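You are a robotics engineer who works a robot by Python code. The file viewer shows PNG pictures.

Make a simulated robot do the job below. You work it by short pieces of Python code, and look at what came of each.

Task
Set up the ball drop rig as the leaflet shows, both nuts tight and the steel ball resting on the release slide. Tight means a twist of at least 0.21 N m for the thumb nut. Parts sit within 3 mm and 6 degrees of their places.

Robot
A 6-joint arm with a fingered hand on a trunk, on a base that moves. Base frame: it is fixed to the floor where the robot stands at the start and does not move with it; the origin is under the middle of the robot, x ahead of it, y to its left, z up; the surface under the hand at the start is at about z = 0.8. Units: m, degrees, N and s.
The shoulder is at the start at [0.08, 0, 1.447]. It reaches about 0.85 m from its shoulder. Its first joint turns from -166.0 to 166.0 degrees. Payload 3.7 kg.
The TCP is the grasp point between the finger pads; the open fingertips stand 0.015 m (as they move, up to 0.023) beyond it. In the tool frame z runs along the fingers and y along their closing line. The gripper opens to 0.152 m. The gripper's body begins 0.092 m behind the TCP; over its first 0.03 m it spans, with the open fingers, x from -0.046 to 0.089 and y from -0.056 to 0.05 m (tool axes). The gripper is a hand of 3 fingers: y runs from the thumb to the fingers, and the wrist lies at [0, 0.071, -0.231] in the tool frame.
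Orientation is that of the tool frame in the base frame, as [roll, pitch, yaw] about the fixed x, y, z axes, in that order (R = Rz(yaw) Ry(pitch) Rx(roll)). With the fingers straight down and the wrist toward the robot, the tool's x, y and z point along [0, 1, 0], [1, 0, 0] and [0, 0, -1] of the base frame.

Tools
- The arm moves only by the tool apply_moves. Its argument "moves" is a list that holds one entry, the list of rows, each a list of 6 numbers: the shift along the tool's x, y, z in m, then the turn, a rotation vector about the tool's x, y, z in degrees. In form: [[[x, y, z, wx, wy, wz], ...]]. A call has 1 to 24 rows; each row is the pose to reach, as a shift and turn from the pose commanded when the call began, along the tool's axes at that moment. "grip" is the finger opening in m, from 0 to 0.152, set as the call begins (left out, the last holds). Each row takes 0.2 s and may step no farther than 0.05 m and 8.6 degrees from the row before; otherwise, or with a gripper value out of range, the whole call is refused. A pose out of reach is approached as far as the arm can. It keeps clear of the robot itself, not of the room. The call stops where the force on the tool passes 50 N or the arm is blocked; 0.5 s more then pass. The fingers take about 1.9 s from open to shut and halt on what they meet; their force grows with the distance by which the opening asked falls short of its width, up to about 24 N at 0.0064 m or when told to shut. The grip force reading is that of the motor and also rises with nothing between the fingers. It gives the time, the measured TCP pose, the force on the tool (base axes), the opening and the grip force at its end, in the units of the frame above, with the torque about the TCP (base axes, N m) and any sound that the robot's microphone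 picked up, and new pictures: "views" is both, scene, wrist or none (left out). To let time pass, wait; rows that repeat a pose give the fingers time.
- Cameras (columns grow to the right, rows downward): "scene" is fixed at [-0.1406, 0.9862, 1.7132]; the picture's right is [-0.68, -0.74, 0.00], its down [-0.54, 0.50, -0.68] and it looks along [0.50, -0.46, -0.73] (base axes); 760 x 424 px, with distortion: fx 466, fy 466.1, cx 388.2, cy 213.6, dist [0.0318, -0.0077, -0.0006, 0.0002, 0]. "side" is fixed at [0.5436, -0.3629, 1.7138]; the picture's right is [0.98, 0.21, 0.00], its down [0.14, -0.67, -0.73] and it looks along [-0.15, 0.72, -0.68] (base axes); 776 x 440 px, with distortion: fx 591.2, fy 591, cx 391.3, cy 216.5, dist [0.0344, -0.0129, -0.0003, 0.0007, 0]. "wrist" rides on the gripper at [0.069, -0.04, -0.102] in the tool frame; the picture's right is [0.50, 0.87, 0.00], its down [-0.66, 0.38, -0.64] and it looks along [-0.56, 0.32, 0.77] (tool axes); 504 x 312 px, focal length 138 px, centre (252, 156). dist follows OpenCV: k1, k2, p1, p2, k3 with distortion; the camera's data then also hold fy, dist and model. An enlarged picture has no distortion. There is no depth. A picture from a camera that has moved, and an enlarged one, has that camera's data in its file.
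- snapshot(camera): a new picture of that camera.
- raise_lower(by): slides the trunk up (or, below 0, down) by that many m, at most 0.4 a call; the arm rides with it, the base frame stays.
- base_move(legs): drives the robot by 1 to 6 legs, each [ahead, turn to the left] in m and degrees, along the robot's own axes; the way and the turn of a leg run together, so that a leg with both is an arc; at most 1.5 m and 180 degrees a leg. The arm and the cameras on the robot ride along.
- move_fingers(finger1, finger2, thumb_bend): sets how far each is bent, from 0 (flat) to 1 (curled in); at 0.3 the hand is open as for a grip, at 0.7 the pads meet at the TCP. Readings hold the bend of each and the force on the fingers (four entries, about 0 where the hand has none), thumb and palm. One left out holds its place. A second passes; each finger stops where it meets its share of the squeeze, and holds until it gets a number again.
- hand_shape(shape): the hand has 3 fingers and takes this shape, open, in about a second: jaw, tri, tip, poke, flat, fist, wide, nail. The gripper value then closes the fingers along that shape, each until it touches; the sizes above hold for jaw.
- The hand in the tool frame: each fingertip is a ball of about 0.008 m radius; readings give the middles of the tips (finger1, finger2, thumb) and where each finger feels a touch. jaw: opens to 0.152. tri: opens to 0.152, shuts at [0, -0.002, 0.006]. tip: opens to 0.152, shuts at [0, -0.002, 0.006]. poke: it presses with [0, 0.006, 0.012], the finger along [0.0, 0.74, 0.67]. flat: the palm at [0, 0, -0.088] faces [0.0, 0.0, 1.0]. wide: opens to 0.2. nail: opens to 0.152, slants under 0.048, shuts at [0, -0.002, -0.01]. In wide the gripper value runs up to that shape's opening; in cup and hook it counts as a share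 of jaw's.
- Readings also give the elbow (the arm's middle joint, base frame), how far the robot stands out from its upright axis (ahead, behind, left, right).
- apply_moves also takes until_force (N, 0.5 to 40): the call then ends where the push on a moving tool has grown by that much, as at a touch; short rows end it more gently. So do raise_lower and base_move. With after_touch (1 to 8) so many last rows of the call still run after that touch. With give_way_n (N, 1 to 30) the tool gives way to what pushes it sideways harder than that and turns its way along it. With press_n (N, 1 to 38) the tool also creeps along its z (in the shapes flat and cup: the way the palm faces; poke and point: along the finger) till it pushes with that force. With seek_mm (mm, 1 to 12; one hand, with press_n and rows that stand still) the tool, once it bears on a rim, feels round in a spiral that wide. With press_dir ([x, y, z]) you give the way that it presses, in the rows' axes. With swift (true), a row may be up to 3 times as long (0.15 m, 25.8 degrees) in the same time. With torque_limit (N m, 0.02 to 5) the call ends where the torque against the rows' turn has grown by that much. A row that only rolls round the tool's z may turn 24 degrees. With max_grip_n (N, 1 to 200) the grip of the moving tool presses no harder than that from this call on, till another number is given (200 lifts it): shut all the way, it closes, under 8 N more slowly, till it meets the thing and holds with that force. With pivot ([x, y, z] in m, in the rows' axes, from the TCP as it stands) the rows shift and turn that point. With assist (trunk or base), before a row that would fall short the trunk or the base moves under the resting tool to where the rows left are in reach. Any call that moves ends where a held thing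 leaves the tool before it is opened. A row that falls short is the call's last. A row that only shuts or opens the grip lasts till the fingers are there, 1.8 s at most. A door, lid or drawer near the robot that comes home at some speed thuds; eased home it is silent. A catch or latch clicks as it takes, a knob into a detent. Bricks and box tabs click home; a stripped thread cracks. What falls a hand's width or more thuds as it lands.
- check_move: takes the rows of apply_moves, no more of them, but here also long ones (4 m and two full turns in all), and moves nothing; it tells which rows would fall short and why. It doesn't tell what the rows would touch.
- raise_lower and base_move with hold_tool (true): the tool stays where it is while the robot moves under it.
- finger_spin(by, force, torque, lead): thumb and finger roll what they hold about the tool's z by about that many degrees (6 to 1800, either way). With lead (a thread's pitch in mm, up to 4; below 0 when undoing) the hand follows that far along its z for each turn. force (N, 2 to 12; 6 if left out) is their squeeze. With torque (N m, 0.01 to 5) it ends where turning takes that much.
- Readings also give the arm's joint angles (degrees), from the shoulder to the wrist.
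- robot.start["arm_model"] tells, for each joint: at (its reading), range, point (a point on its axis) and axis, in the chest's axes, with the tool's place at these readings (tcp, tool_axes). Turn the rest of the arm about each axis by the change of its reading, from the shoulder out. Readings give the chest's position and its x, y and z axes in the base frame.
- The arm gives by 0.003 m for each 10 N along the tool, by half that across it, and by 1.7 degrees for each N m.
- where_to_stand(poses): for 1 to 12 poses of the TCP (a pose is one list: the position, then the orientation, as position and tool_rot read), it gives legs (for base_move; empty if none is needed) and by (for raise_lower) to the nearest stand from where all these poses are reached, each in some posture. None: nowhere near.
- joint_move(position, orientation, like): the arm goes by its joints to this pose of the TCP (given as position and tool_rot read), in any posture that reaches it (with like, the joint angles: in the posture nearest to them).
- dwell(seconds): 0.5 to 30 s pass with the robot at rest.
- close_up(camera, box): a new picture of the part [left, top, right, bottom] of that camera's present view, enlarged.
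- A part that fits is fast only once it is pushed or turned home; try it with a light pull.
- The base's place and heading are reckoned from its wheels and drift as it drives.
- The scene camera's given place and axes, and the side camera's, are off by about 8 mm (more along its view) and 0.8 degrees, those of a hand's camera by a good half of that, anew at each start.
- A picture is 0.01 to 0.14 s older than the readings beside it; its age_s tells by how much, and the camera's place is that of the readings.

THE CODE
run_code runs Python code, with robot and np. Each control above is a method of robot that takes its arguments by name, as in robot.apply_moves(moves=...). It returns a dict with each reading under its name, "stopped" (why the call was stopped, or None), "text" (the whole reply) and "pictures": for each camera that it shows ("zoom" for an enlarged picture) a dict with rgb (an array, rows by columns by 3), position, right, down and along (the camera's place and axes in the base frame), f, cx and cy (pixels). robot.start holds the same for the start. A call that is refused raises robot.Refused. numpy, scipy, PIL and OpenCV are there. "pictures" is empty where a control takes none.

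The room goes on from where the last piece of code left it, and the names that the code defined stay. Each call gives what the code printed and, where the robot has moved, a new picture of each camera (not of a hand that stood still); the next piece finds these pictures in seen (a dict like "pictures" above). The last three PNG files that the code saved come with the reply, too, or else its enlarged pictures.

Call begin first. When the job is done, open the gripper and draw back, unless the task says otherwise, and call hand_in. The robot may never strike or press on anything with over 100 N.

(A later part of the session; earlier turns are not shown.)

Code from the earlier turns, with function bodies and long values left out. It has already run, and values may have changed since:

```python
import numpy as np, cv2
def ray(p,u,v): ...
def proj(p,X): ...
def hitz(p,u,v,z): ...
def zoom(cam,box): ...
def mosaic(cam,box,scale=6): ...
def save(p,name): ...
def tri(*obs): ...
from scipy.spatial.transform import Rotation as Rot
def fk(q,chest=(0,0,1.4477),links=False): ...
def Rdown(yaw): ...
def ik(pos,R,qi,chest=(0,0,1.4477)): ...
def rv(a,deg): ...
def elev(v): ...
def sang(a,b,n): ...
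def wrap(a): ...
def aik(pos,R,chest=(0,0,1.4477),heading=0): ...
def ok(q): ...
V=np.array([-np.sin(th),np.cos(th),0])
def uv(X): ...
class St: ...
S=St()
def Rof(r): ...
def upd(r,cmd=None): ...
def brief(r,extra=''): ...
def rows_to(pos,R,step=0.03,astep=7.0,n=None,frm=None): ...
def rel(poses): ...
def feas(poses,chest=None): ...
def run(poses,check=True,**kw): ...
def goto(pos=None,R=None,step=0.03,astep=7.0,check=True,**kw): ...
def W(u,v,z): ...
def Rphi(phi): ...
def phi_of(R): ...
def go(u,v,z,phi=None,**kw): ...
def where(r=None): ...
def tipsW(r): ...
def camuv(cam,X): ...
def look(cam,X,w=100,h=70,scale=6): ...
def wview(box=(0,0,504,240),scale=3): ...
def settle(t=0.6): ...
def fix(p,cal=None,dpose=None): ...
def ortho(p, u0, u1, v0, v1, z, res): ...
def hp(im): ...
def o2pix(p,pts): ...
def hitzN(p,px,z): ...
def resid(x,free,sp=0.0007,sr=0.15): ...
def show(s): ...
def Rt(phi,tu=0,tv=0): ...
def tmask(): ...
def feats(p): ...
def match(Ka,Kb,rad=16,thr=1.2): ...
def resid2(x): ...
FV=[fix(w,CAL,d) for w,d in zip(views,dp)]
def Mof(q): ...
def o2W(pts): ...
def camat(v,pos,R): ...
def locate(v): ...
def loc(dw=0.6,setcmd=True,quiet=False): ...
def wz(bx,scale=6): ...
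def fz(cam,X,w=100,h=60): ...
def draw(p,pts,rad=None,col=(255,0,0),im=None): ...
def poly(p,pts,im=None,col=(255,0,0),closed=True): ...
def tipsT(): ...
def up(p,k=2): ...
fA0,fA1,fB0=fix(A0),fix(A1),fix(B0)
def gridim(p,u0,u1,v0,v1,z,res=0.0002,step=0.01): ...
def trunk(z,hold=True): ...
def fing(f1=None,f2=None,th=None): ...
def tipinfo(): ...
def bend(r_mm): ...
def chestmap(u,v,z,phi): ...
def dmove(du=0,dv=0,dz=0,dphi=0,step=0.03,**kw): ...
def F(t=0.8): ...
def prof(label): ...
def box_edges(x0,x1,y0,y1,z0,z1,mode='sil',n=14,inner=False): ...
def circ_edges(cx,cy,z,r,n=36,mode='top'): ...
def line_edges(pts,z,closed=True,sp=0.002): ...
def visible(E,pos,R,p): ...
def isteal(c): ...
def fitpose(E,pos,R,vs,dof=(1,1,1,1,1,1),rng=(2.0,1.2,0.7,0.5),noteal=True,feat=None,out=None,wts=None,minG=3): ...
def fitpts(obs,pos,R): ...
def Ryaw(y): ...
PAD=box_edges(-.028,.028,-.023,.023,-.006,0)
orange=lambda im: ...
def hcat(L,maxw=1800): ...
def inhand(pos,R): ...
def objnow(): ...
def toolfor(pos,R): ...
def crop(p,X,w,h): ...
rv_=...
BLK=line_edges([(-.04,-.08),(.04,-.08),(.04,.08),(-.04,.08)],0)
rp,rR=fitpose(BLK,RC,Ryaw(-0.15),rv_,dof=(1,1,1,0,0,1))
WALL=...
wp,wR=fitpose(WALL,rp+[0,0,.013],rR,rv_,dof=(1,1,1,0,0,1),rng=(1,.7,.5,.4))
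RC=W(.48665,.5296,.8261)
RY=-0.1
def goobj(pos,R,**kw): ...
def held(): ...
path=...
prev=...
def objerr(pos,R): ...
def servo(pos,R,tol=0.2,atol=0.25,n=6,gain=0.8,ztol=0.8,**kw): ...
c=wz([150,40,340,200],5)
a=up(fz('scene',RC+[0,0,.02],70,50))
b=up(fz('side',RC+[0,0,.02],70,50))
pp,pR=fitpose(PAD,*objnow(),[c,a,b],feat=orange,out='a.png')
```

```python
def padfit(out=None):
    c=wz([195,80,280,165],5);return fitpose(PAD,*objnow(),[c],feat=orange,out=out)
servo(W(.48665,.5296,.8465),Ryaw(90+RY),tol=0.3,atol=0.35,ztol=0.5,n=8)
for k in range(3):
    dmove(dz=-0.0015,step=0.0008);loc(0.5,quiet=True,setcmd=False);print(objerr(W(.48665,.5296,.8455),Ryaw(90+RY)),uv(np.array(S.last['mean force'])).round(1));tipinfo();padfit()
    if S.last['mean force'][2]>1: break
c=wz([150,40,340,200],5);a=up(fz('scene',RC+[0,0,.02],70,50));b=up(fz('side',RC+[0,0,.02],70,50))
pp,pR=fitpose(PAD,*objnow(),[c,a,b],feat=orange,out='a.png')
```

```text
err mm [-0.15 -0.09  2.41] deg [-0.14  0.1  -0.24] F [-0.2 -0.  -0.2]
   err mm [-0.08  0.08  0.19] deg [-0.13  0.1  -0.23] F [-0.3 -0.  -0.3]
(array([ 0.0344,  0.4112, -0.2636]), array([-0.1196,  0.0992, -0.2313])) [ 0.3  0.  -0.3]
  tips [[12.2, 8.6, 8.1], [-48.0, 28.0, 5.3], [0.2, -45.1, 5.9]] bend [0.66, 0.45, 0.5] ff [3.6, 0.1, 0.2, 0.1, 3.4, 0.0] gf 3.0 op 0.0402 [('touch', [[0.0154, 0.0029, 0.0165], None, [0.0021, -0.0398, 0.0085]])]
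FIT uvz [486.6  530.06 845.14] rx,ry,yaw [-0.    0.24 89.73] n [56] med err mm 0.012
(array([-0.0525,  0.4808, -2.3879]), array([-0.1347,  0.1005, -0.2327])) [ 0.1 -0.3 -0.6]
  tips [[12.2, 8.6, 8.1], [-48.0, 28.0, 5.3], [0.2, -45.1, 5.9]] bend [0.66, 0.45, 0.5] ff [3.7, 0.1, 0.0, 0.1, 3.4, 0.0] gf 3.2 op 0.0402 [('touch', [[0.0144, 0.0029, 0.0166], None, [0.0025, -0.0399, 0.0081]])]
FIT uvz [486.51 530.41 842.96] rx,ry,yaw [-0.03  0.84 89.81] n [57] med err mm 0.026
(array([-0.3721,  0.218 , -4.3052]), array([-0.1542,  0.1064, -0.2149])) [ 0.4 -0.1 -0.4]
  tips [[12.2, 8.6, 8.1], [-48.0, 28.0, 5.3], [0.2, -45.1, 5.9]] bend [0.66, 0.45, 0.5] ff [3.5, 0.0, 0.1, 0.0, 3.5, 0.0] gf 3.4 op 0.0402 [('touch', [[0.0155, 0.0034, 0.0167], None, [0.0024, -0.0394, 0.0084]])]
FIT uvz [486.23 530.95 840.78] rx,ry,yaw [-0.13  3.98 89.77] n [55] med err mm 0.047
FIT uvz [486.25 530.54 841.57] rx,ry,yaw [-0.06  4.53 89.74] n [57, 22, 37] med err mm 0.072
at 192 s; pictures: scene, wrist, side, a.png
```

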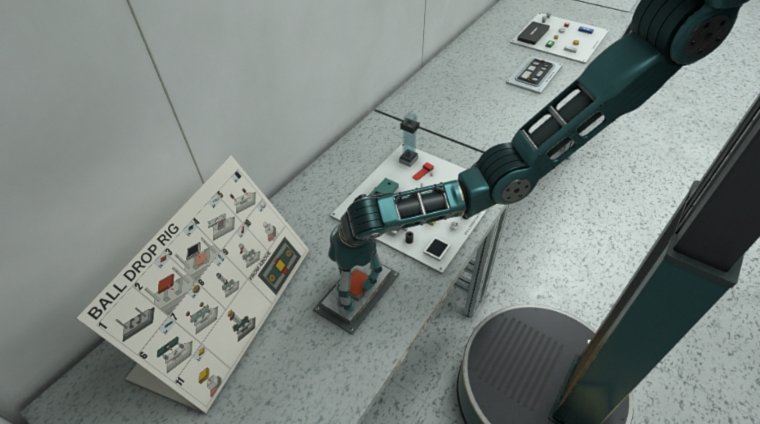

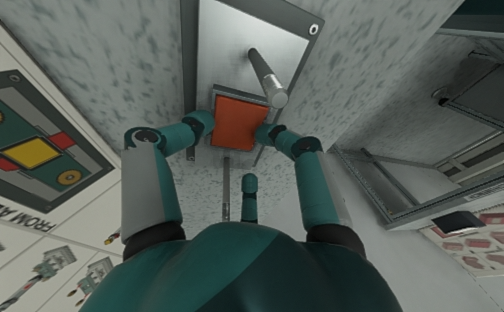

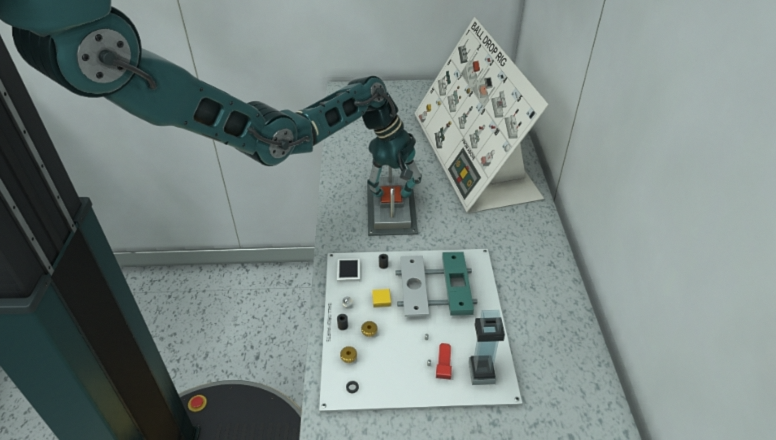

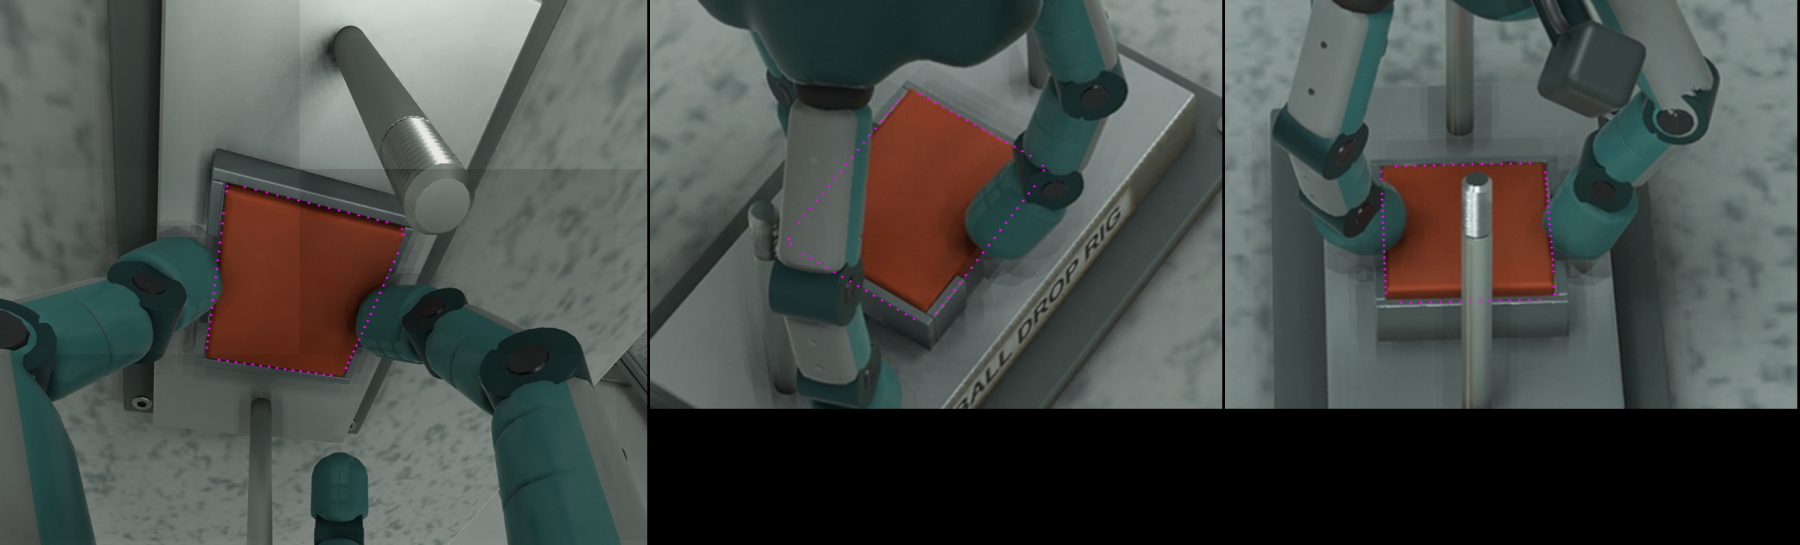

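```python
def padlook(out='a.png'):
    c=wz([150,40,340,200],5);a=up(fz('scene',RC+[0,0,.02],70,50));b=up(fz('side',RC+[0,0,.02],70,50))
    return fitpose(PAD,*objnow(),[c,a,b],feat=orange,out=out)
inhand(pp,pR)
dmove(du=0.0006,dv=-0.0005,dz=-0.0005);loc(0.5,quiet=True,setcmd=False);print(uv(np.array(S.last['mean force'])).round(1));pp,pR=padfit();inhand(pp,pR)
for k in range(2):
    dmove(dz=-0.0012,step=0.0006);loc(0.5,quiet=True,setcmd=False);print(uv(S.q['tcp']),uv(np.array(S.last['mean force'])).round(1));tipinfo();pp,pR=padfit();inhand(pp,pR)
    if S.last['mean force'][2]>1: break
pp,pR=padlook()
```

```text
[-0.5  0.7 -0.1]
FIT uvz [486.64 529.7  843.28] rx,ry,yaw [-0.29  5.48 89.83] n [50] med err mm 0.028
[0.4731 0.5386 0.8524] [-0.2 -0.4 -0. ]
  tips [[14.0, 7.5, 8.8], [-48.0, 28.0, 5.3], [0.2, -45.1, 5.9]] bend [0.66, 0.45, 0.5] ff [3.6, 0.0, 0.0, 0.1, 3.4, 0.1] gf 3.2 op 0.0402 [('touch', [[0.0149, 0.0025, 0.0174], None, [0.0025, -0.0395, 0.0087]])]
FIT uvz [486.73 531.71 839.4 ] rx,ry,yaw [-0.07  3.22 89.93] n [54] med err mm 0.025
[0.4732 0.5387 0.8512] [ 0.1  0.4 -0.2]
  tips [[14.0, 7.5, 8.8], [-48.0, 28.0, 5.3], [0.2, -45.1, 5.9]] bend [0.66, 0.45, 0.5] ff [3.7, 0.0, 0.0, 0.1, 3.5, 0.1] gf 3.8 op 0.0402 [('touch', [[0.0149, 0.0028, 0.0168], None, [0.0021, -0.0404, 0.0078]])]
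FIT uvz [486.77 532.29 837.85] rx,ry,yaw [ 0.1   3.41 90.02] n [54] med err mm 0.026
FIT uvz [486.77 531.84 838.97] rx,ry,yaw [ 0.23  3.1  89.95] n [55, 8, 36] med err mm 0.083
at 195 s; pictures: scene, wrist, side, a.png
```

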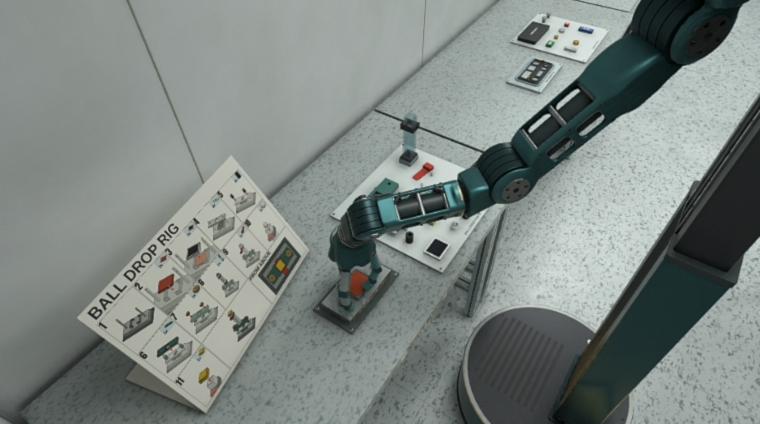

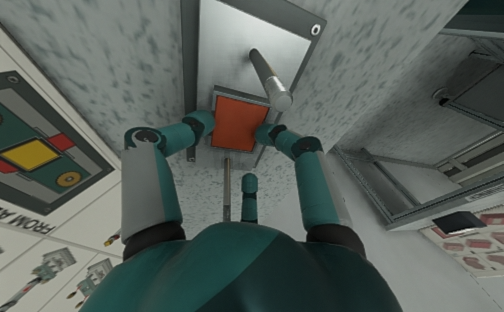

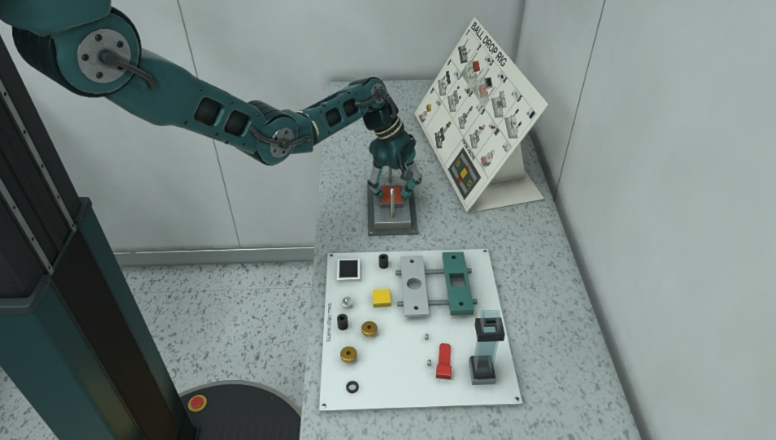

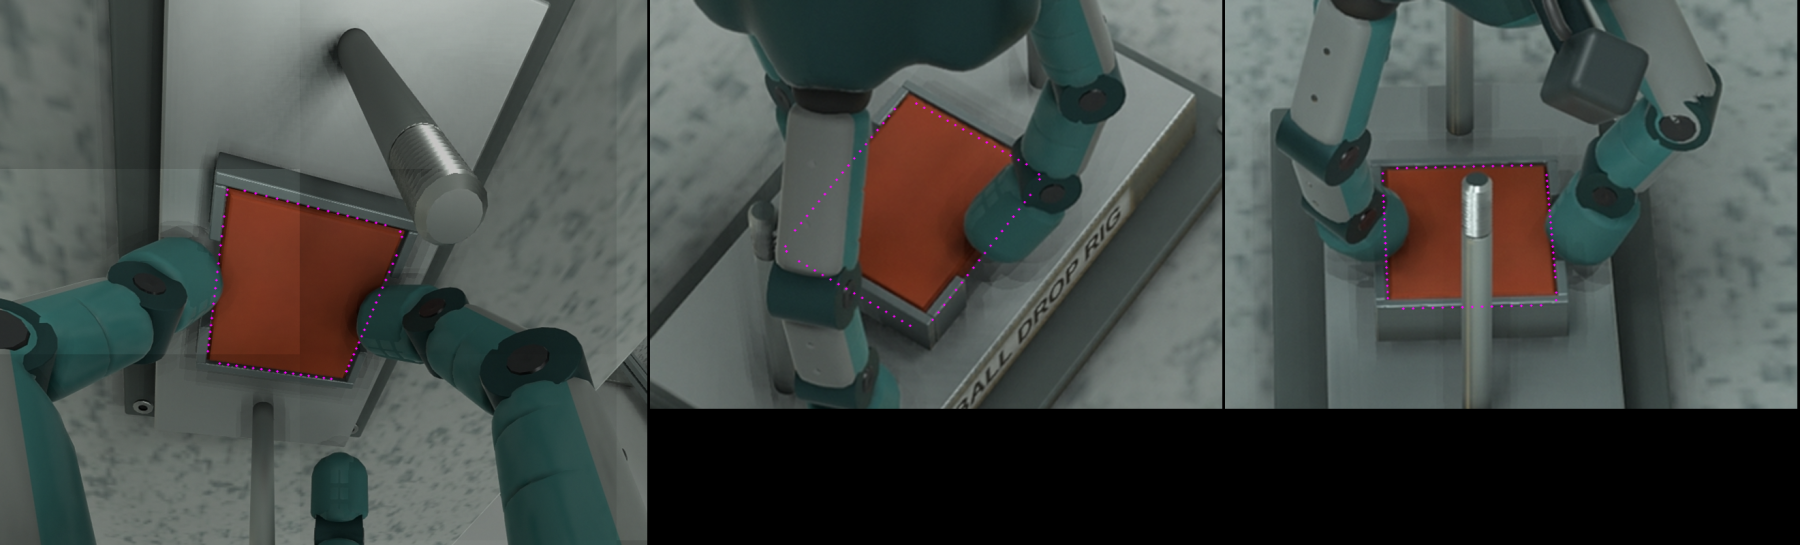

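```python
def creep(dz,step=0.0008,fmax=1.2,n=12,show=True):
    for k in range(n):
        dmove(dz=-step);f=F(0.6)
        if show: print(round(S.cmd[0][2],4),f.round(1),S.last['finger forces'])
        dz-=step
        if np.linalg.norm(f)>fmax or dz<=1e-6: break
    return f
creep(0.008);loc(0,setcmd=False);tipinfo()
c=wz([150,40,340,200],5);a=up(fz('scene',RC+[0,0,.02],70,50));b=up(fz('side',RC+[0,0,.02],70,50));save(hcat([c,a,b]),'a.png')
```

```text
0.8507 [ 0.5  0.  -0.4] [3.7, 0.1, 0.0, 0.0, 3.4, 0.1]
0.8499 [-0.1 -0.2 -0.3] [3.7, 0.0, 0.1, 0.1, 3.4, 0.1]
0.8491 [-0.2 -0.1 -0.2] [3.8, 0.0, 0.0, 0.0, 3.4, 0.1]
0.8483 [-0.5  0.2 -0.2] [3.9, 0.0, 0.0, 0.1, 3.4, 0.0]
0.8475 [-0.5  0.  -0.6] [4.0, 0.0, 0.1, 0.0, 3.4, 0.0]
0.8467 [-0.3 -0.5  0.8] [4.2, 0.0, 0.1, 0.1, 4.4, 0.0]
0.8459 [-0.  -0.2  2. ] [4.1, 0.0, 0.1, 0.0, 5.6, 0.0]
TRUE uvz [0.4734 0.5386 0.8469] phi 166.33 tilt [-7.98  4.03] | cmd [0.4733 0.538  0.8459] n 1932 err 0.16
  tips [[14.0, 7.5, 8.8], [-48.0, 28.0, 5.3], [0.1, -45.2, 6.5]] bend [0.65, 0.45, 0.5] ff [4.1, 0.0, 0.1, 0.0, 5.6, 0.0] gf 4.6 op 0.0401 [('touch', [[0.0152, 0.0041, 0.0168], None, [0.0032, -0.0425, 0.0112]])]
at 202 s; pictures: scene, wrist, side, a.png
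```

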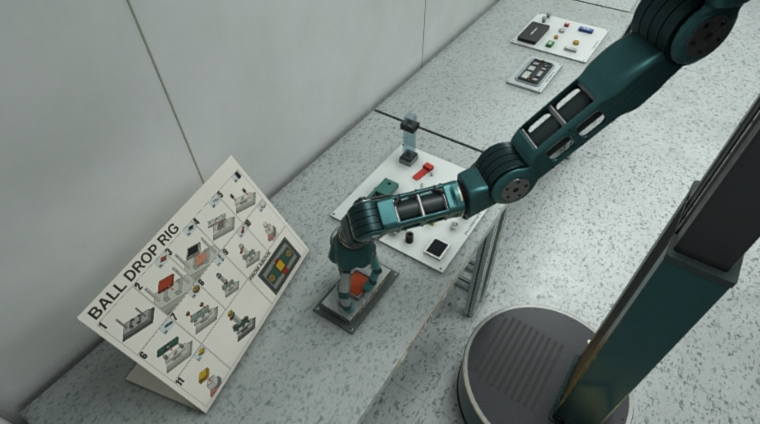

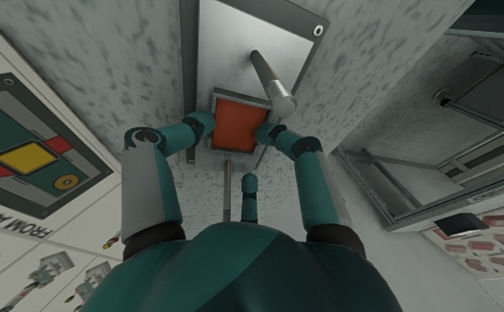

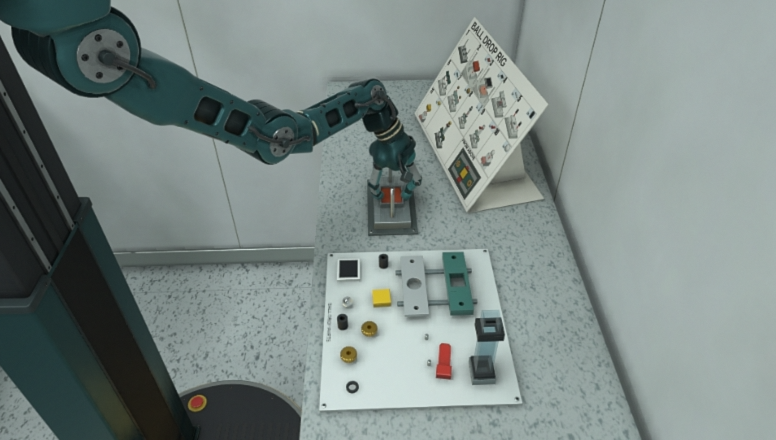

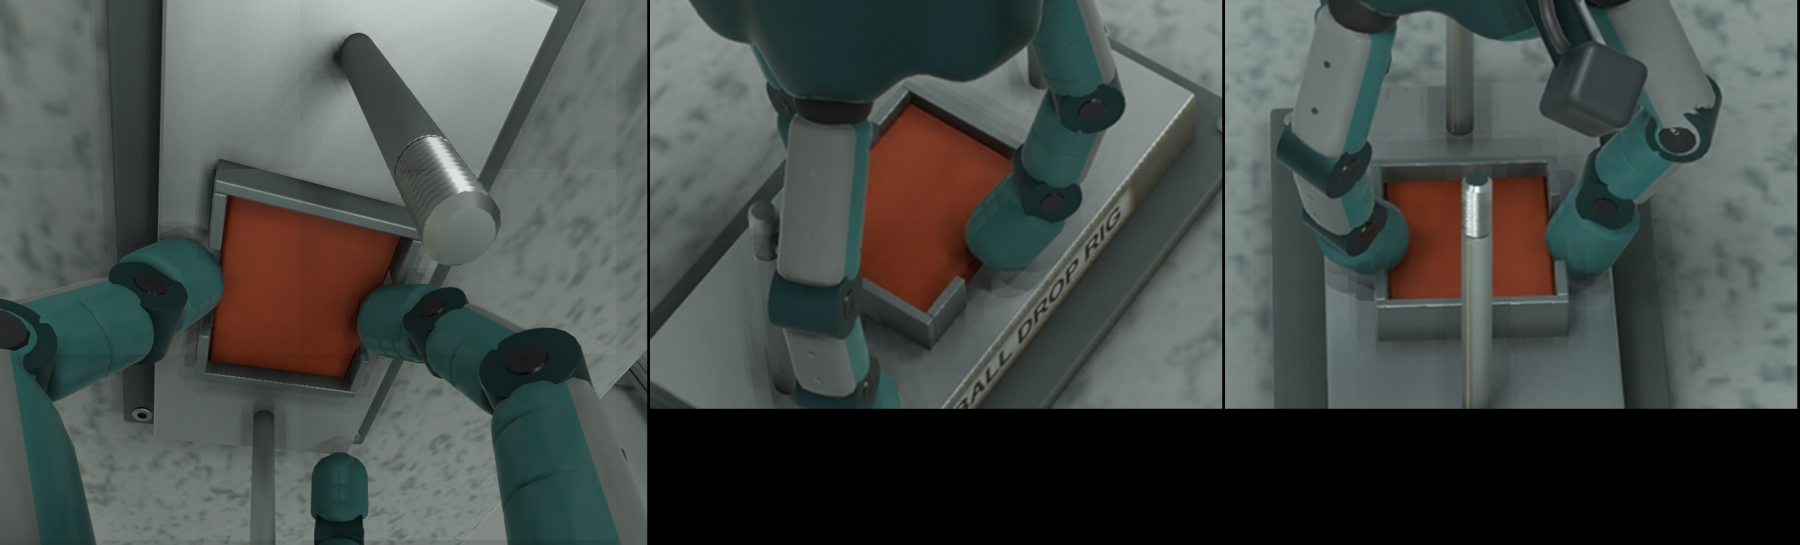

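```python
dmove(dz=0.001);fing(0.64,None,bend(54));settle(0.6);tipinfo()
dmove(dz=0.03,step=0.005);tipinfo();where()
go(0.40,0.535,0.89,168,step=0.015);go(0.39,0.40,0.89,170);q=loc()
a=up(fz('scene',RC+[0,0,.02],70,50));b=up(fz('side',RC+[0,0,.02],70,50))
pts=[RC+W(x,y,.006) for x,y in ((-.023,-.028),(.023,-.028),(.023,.028),(-.023,.028))]
save(hcat([poly(a,pts),poly(b,pts)]),'a.png')
```

```text
tips [[16.0, 9.0, 8.0], [-48.0, 28.0, 5.3], [0.4, -53.7, 5.4]] bend [0.64, 0.45, 0.46] ff [0.0, 0.1, 0.0, 0.0, 2.0, 0.0] gf 0.8 op 0.0503 [('touch', [None, None, [0.0028, -0.0563, 0.0144]])]
  tips [[16.0, 9.0, 8.0], [-48.0, 28.0, 5.3], [0.2, -53.1, 6.1]] bend [0.64, 0.45, 0.46] ff [0.3, 0.0, 0.0, 0.0, 2.9, 0.0] gf 2.2 op 0.0493 [('touch', [None, None, [0.0037, -0.0578, 0.0149]])]
  tips [[16.6, 10.7, 6.2], [-48.0, 28.0, 5.3], [0.5, -53.5, 6.0]] bend [0.64, 0.45, 0.46] ff [0.0, 0.0, 0.0, 0.0, 0.1, 0.0] gf 0.0 op 0.0505 []
t 206.6 uvz [0.4742 0.538  0.8762] phi 166.81 tilt [-8.16  3.99] F [-0.2  1.  -0.3] T [-0.03, -0.01, -0.01] op 0.0505 gf 0.0 stop None
TRUE uvz [0.3893 0.3997 0.8896] phi 170.46 tilt [0.17 0.16] | cmd [0.39 0.4  0.89] n 3651 err 0.12
at 210 s; pictures: scene, wrist, side, a.png
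```

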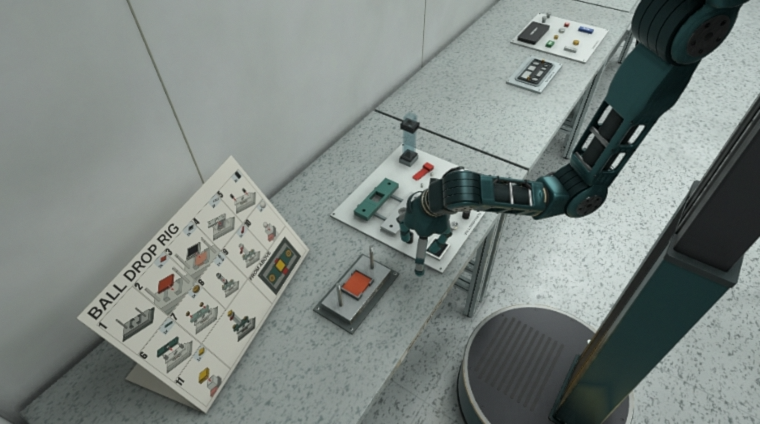

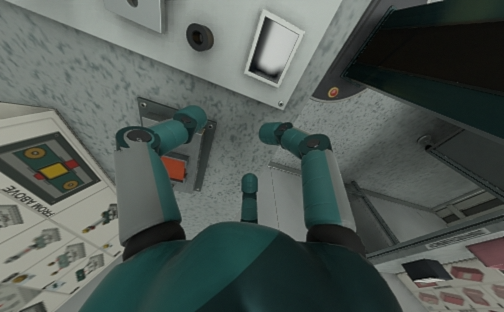

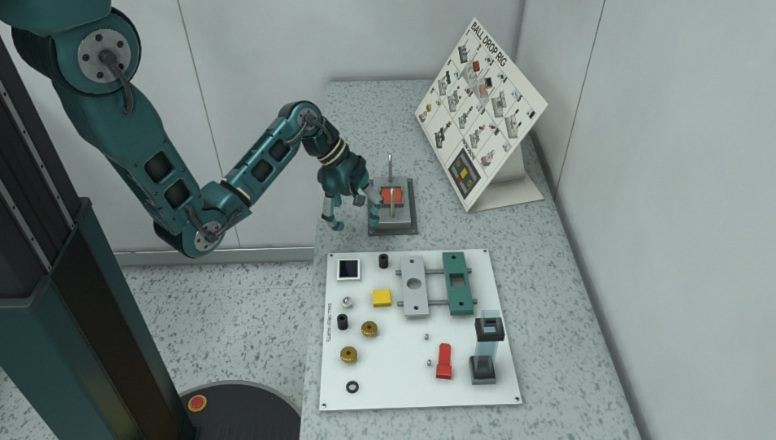

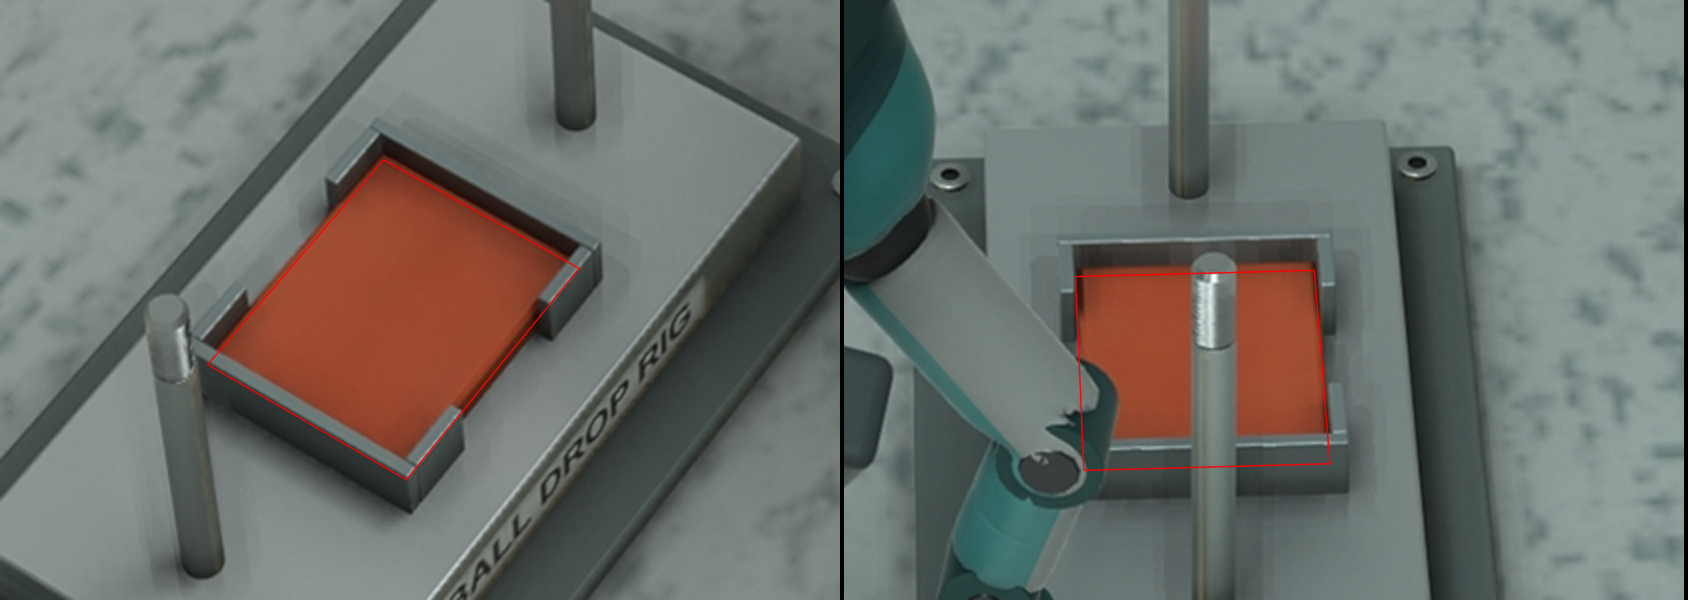

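```python
go(0.368,0.334,0.85,172);fing(bend(14),bend(55),bend(57));q=loc()
c=wz([180,60,300,170],6);X=W(.3914,.3264,.8175);a=up(fz('scene',X,60,45));b=up(fz('side',X,60,45))
for t in (0.006,0.007,0.008):
    SPEC=box_edges(-.023,.023,-.028,.028,-t,0)
    pp,pR=fitpose(SPEC,X,Ryaw(0),[c,up(crop(fA0,X,260,240)),up(crop(fB0,X,260,240))],dof=(1,1,1,0,0,1),rng=(1,.7,.5,.4))
SCR=line_edges([(-.019,-.024),(.019,-.024),(.019,.024),(-.019,.024)],0)
pp,pR=fitpose(SCR,X,Ryaw(0),[c,up(crop(fA0,X,260,240)),up(crop(fB0,X,260,240))],dof=(1,1,1,0,0,1),rng=(1.5,1,.7,.5,.4),out='a.png')
save(gridim(c,0.355,0.425,0.29,0.365,pp[2],0.0001),'b.png')
```

```text
tips [[13.2, 8.2, 6.2], [-48.0, 28.0, 5.3], [0.2, -56.8, 6.6]] bend [0.66, 0.45, 0.45] ff [0.0, 0.0, 0.0, 0.1, 0.1, 0.0] gf 0.1 op 0.0515 []
TRUE uvz [0.3697 0.3354 0.8515] phi 171.73 tilt [0.07 0.17] | cmd [0.368 0.334 0.85 ] n 3218 err 0.12
FIT uvz [391.17 326.71 817.39] rx,ry,yaw [ 0.    0.   -0.01] n [69, 65, 55] med err mm 0.115
FIT uvz [391.19 326.42 817.42] rx,ry,yaw [ 0.    0.   -0.05] n [57, 70, 50] med err mm 0.101
FIT uvz [391.16 326.56 817.58] rx,ry,yaw [ 0.    0.   -0.09] n [56, 70, 50] med err mm 0.102
FIT uvz [391.26 326.57 818.06] rx,ry,yaw [ 0.    0.   -0.11] n [79, 86, 86] med err mm 0.079
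at 212 s; pictures: scene, wrist, side, a.png, b.png
```

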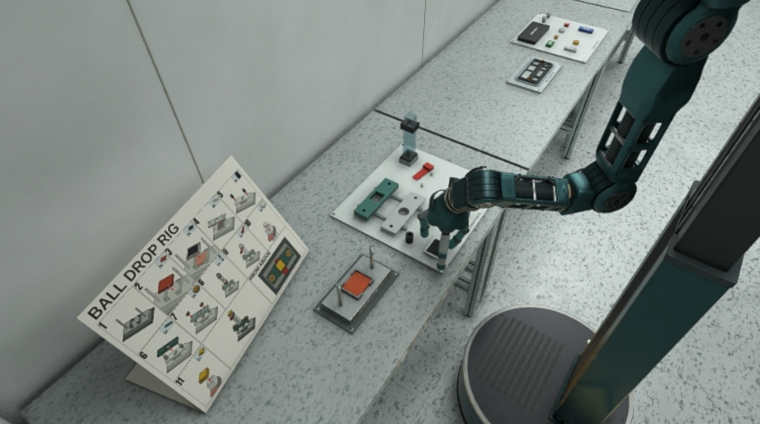

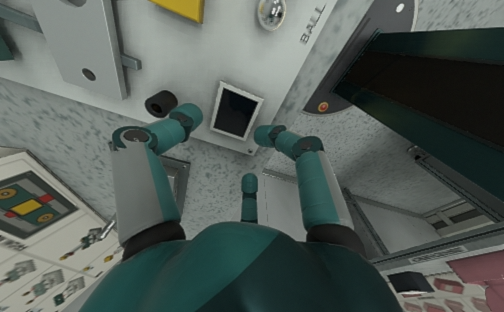

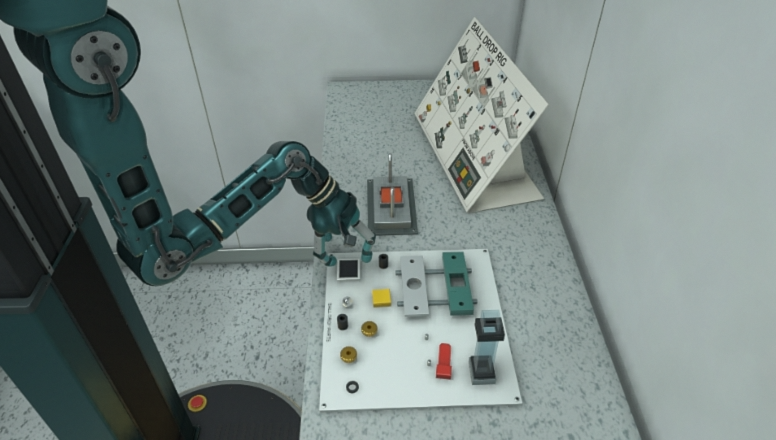

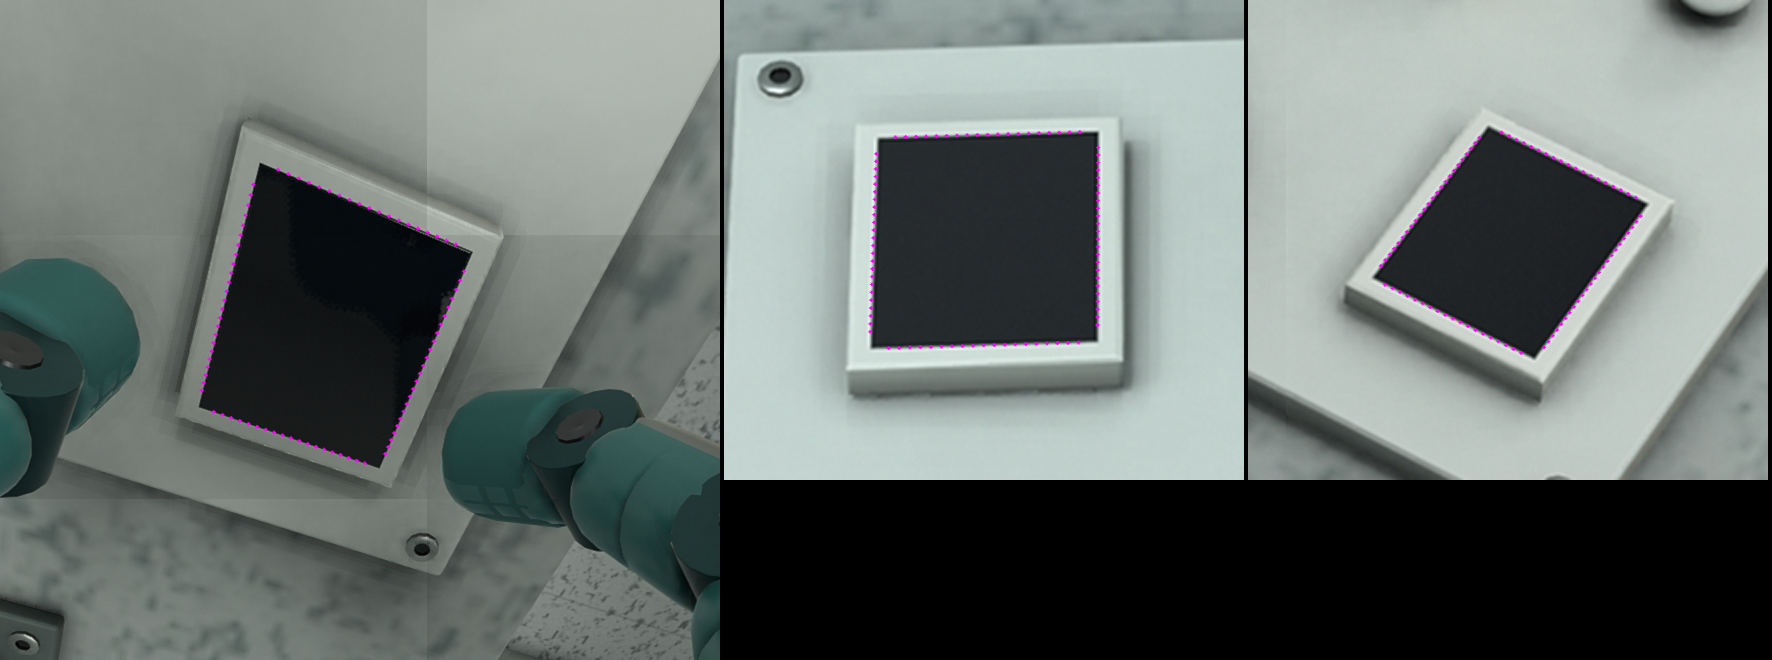

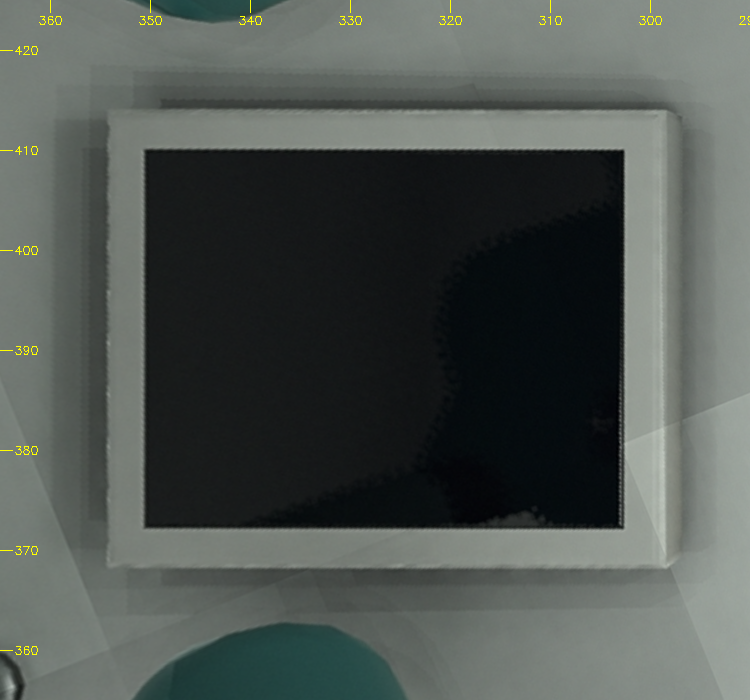

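```python
Rg=rv(V,0.8)@Rphi(172)
goto(W(0.3675,0.3340,0.830),Rg,max_grip_n=5);q=loc()
goto(W(0.3675,0.3340,0.826),Rg);creep(0.004,step=0.0007,fmax=1.0);loc(0,setcmd=False);tipinfo()
fing(bend(11),None,bend(47));settle(1.5);tipinfo();print(F())
dmove(dz=0.010,step=0.002);tipinfo()
for k in range(2): settle(1.0);tipinfo()
q=loc()
X=W(.3914,.3264,.826);c=wz([190,70,310,180],6);a=up(fz('scene',X,60,45));b=up(fz('side',X,60,45));save(hcat([c,a,b]),'a.png')
```

```text
TRUE uvz [0.3673 0.3339 0.8298] phi 172.22 tilt [-0.75 -0.38] | cmd [0.3675 0.334  0.83  ] n 2451 err 0.13
0.8253 [ 0.   0.1 -0.1] [0.0, 0.1, 0.1, 0.0, 0.0, 0.1]
0.8246 [0.  0.2 0.2] [0.0, 0.1, 0.0, 0.0, 0.1, 0.0]
0.8239 [-0.4 -0.3  2. ] [1.2, 0.0, 0.0, 0.1, 0.9, 0.0]
TRUE uvz [0.3675 0.3334 0.8232] phi 171.74 tilt [-0.93  0.  ] | cmd [0.3675 0.334  0.8239] n 2313 err 0.14
  tips [[11.5, 6.3, 6.2], [-48.0, 28.0, 5.3], [-0.2, -59.4, 6.1]] bend [0.68, 0.45, 0.44] ff [1.2, 0.0, 0.0, 0.1, 0.9, 0.0] gf 1.1 op 0.0518 [('touch', [[0.0117, 0.0016, 0.0144], None, [-0.0005, -0.0642, 0.0139]])]
  tips [[10.1, 4.4, 5.9], [-48.0, 28.0, 5.3], [-0.5, -53.9, 6.0]] bend [0.69, 0.45, 0.46] ff [3.1, 0.1, 0.0, 0.0, 1.2, 0.0] gf 2.2 op 0.045 [('touch', [[0.0099, 0.0008, 0.0137], None, [0.0003, -0.0504, 0.0099]])]
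  tips [[9.8, 6.6, 6.1], [-48.0, 28.0, 5.3], [0.1, -53.2, 5.6]] bend [0.68, 0.45, 0.47] ff [5.2, 0.1, 0.0, 0.0, 1.7, 0.0] gf 3.3 op 0.0444 [('touch', [[0.0097, 0.0014, 0.0145], None, [-0.0004, -0.0466, 0.0084]])]
[0.1214 0.031  2.79  ]
  tips [[13.6, 7.2, 4.4], [-48.0, 28.0, 5.3], [-0.3, -51.4, 5.7]] bend [0.67, 0.45, 0.47] ff [0.5, 0.0, 0.0, 0.0, 1.2, 0.0] gf 0.8 op 0.0452 [('touch', [[0.0106, 0.0002, 0.0082], None, [0.0003, -0.0498, 0.0106]])]
  tips [[15.6, 8.6, 5.3], [-48.0, 28.0, 5.3], [-0.1, -49.0, 5.9]] bend [0.66, 0.45, 0.48] ff [1.0, 0.0, 0.0, 0.1, 1.7, 0.0] gf 1.3 op 0.0449 [('touch', [[0.0132, 0.0019, 0.0083], None, [0.0011, -0.047, 0.0112]])]
  tips [[16.3, 9.2, 5.8], [-48.0, 28.0, 5.3], [-0.1, -49.0, 5.9]] bend [0.65, 0.45, 0.49] ff [0.4, 0.0, 0.0, 0.0, 1.5, 0.0] gf 0.6 op 0.0452 [('touch', [[0.0145, 0.0019, 0.0075], None, [0.0, -0.0498, 0.0125]])]
TRUE uvz [0.368  0.3336 0.8236] phi 171.71 tilt [-0.7   0.02] | cmd [0.3678 0.3338 0.8234] n 2478 err 0.13
at 224 s; pictures: scene, wrist, side, a.png
```

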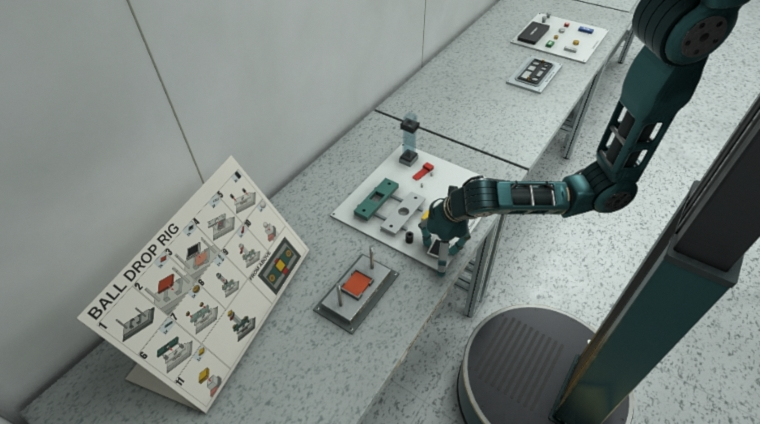

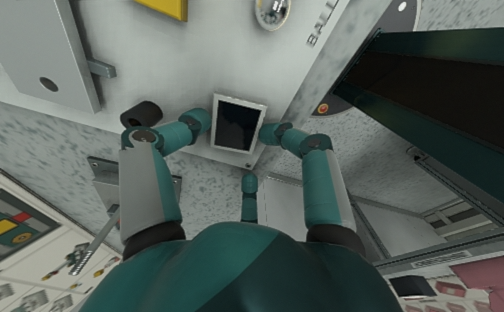

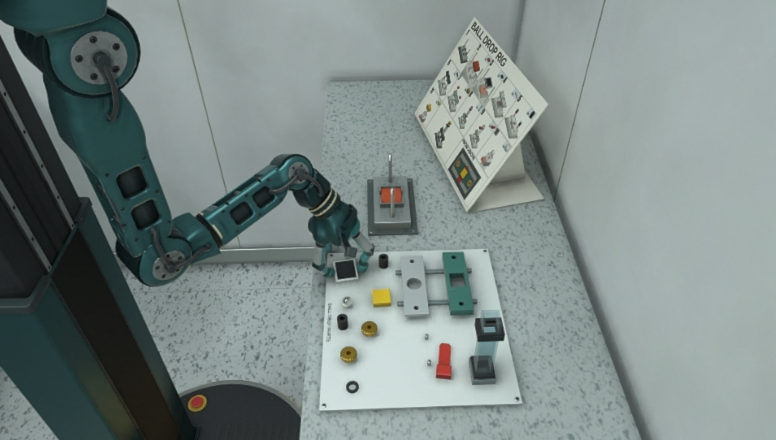

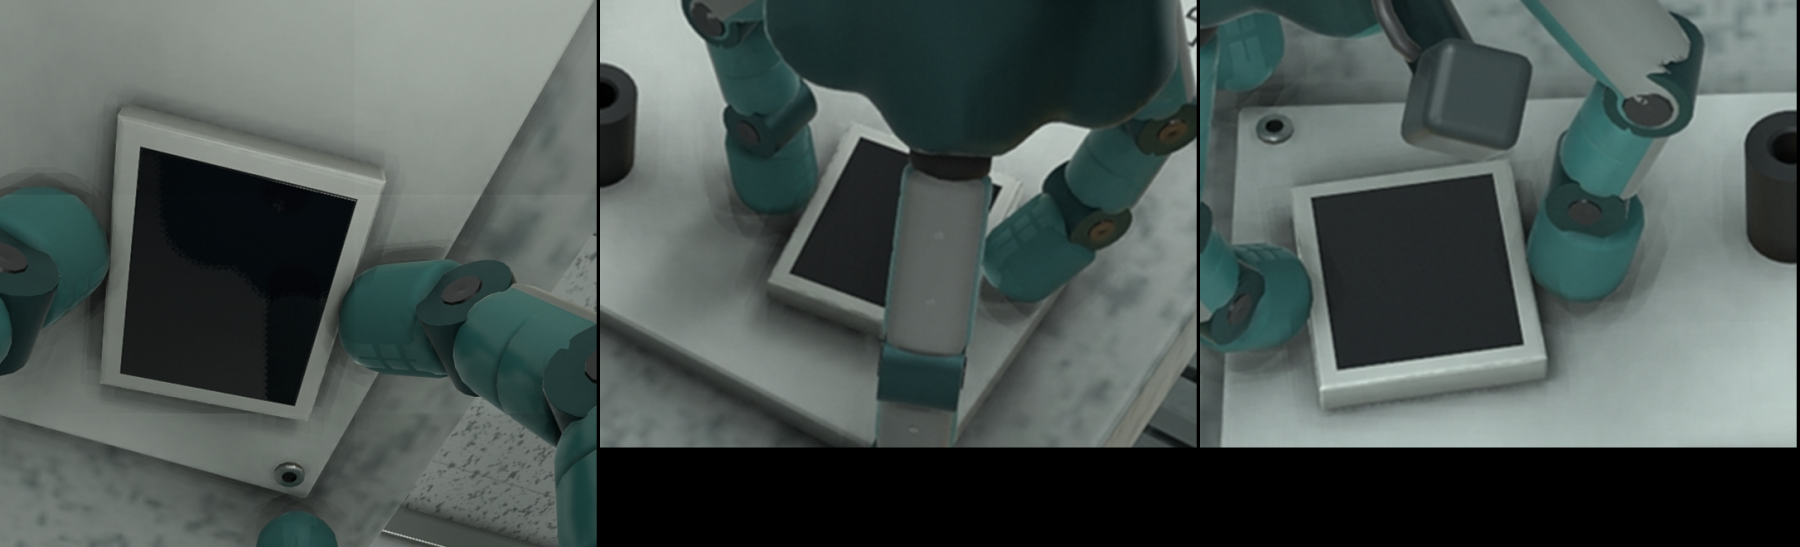

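```python
def specfit(p,R,vs=None,**kw): return fitpose(SCR,p,R,vs,**kw)
fing(bend(21),None,bend(56));dmove(dz=0.02,step=0.005);where();fing(bend(14),None,bend(57));q=loc()
X=W(.387,.326,.818);c=wz([190,70,310,180],6);a=up(fz('scene',X,60,45));b=up(fz('side',X,60,45))
pp,pR=fitpose(SCR,X,Ryaw(6),[c,b],dof=(1,1,0,0,0,1),rng=(3,2,1,.7,.5,.4),out='a.png')
```

```text
tips [[18.7, 10.7, 5.8], [-48.0, 28.0, 5.3], [0.4, -57.3, 5.8]] bend [0.63, 0.45, 0.45] ff [1.1, 0.1, 0.0, 0.0, 0.0, 0.1] gf 0.1 op 0.0554 [('touch', [[0.0202, 0.006, 0.0154], None, None])]
t 226.6 uvz [0.3678 0.3342 0.8433] phi 171.70 tilt [-0.81  0.02] F [-0.7  0.3  0.8] T [0.01, -0.02, -0.01] op 0.0545 gf 0.1 stop None
  tips [[13.8, 7.9, 6.4], [-48.0, 28.0, 5.3], [0.1, -58.3, 6.3]] bend [0.66, 0.45, 0.45] ff [0.0, 0.1, 0.0, 0.0, 0.0, 0.1] gf 0.0 op 0.0526 []
TRUE uvz [0.3677 0.3338 0.8431] phi 171.71 tilt [-0.8   0.02] | cmd [0.368  0.3336 0.8436] n 2825 err 0.12
FIT uvz [385.29 324.3  818.  ] rx,ry,yaw [0.   0.   8.07] n [76, 80] med err mm 0.065
at 228 s; pictures: scene, wrist, side, a.png
```

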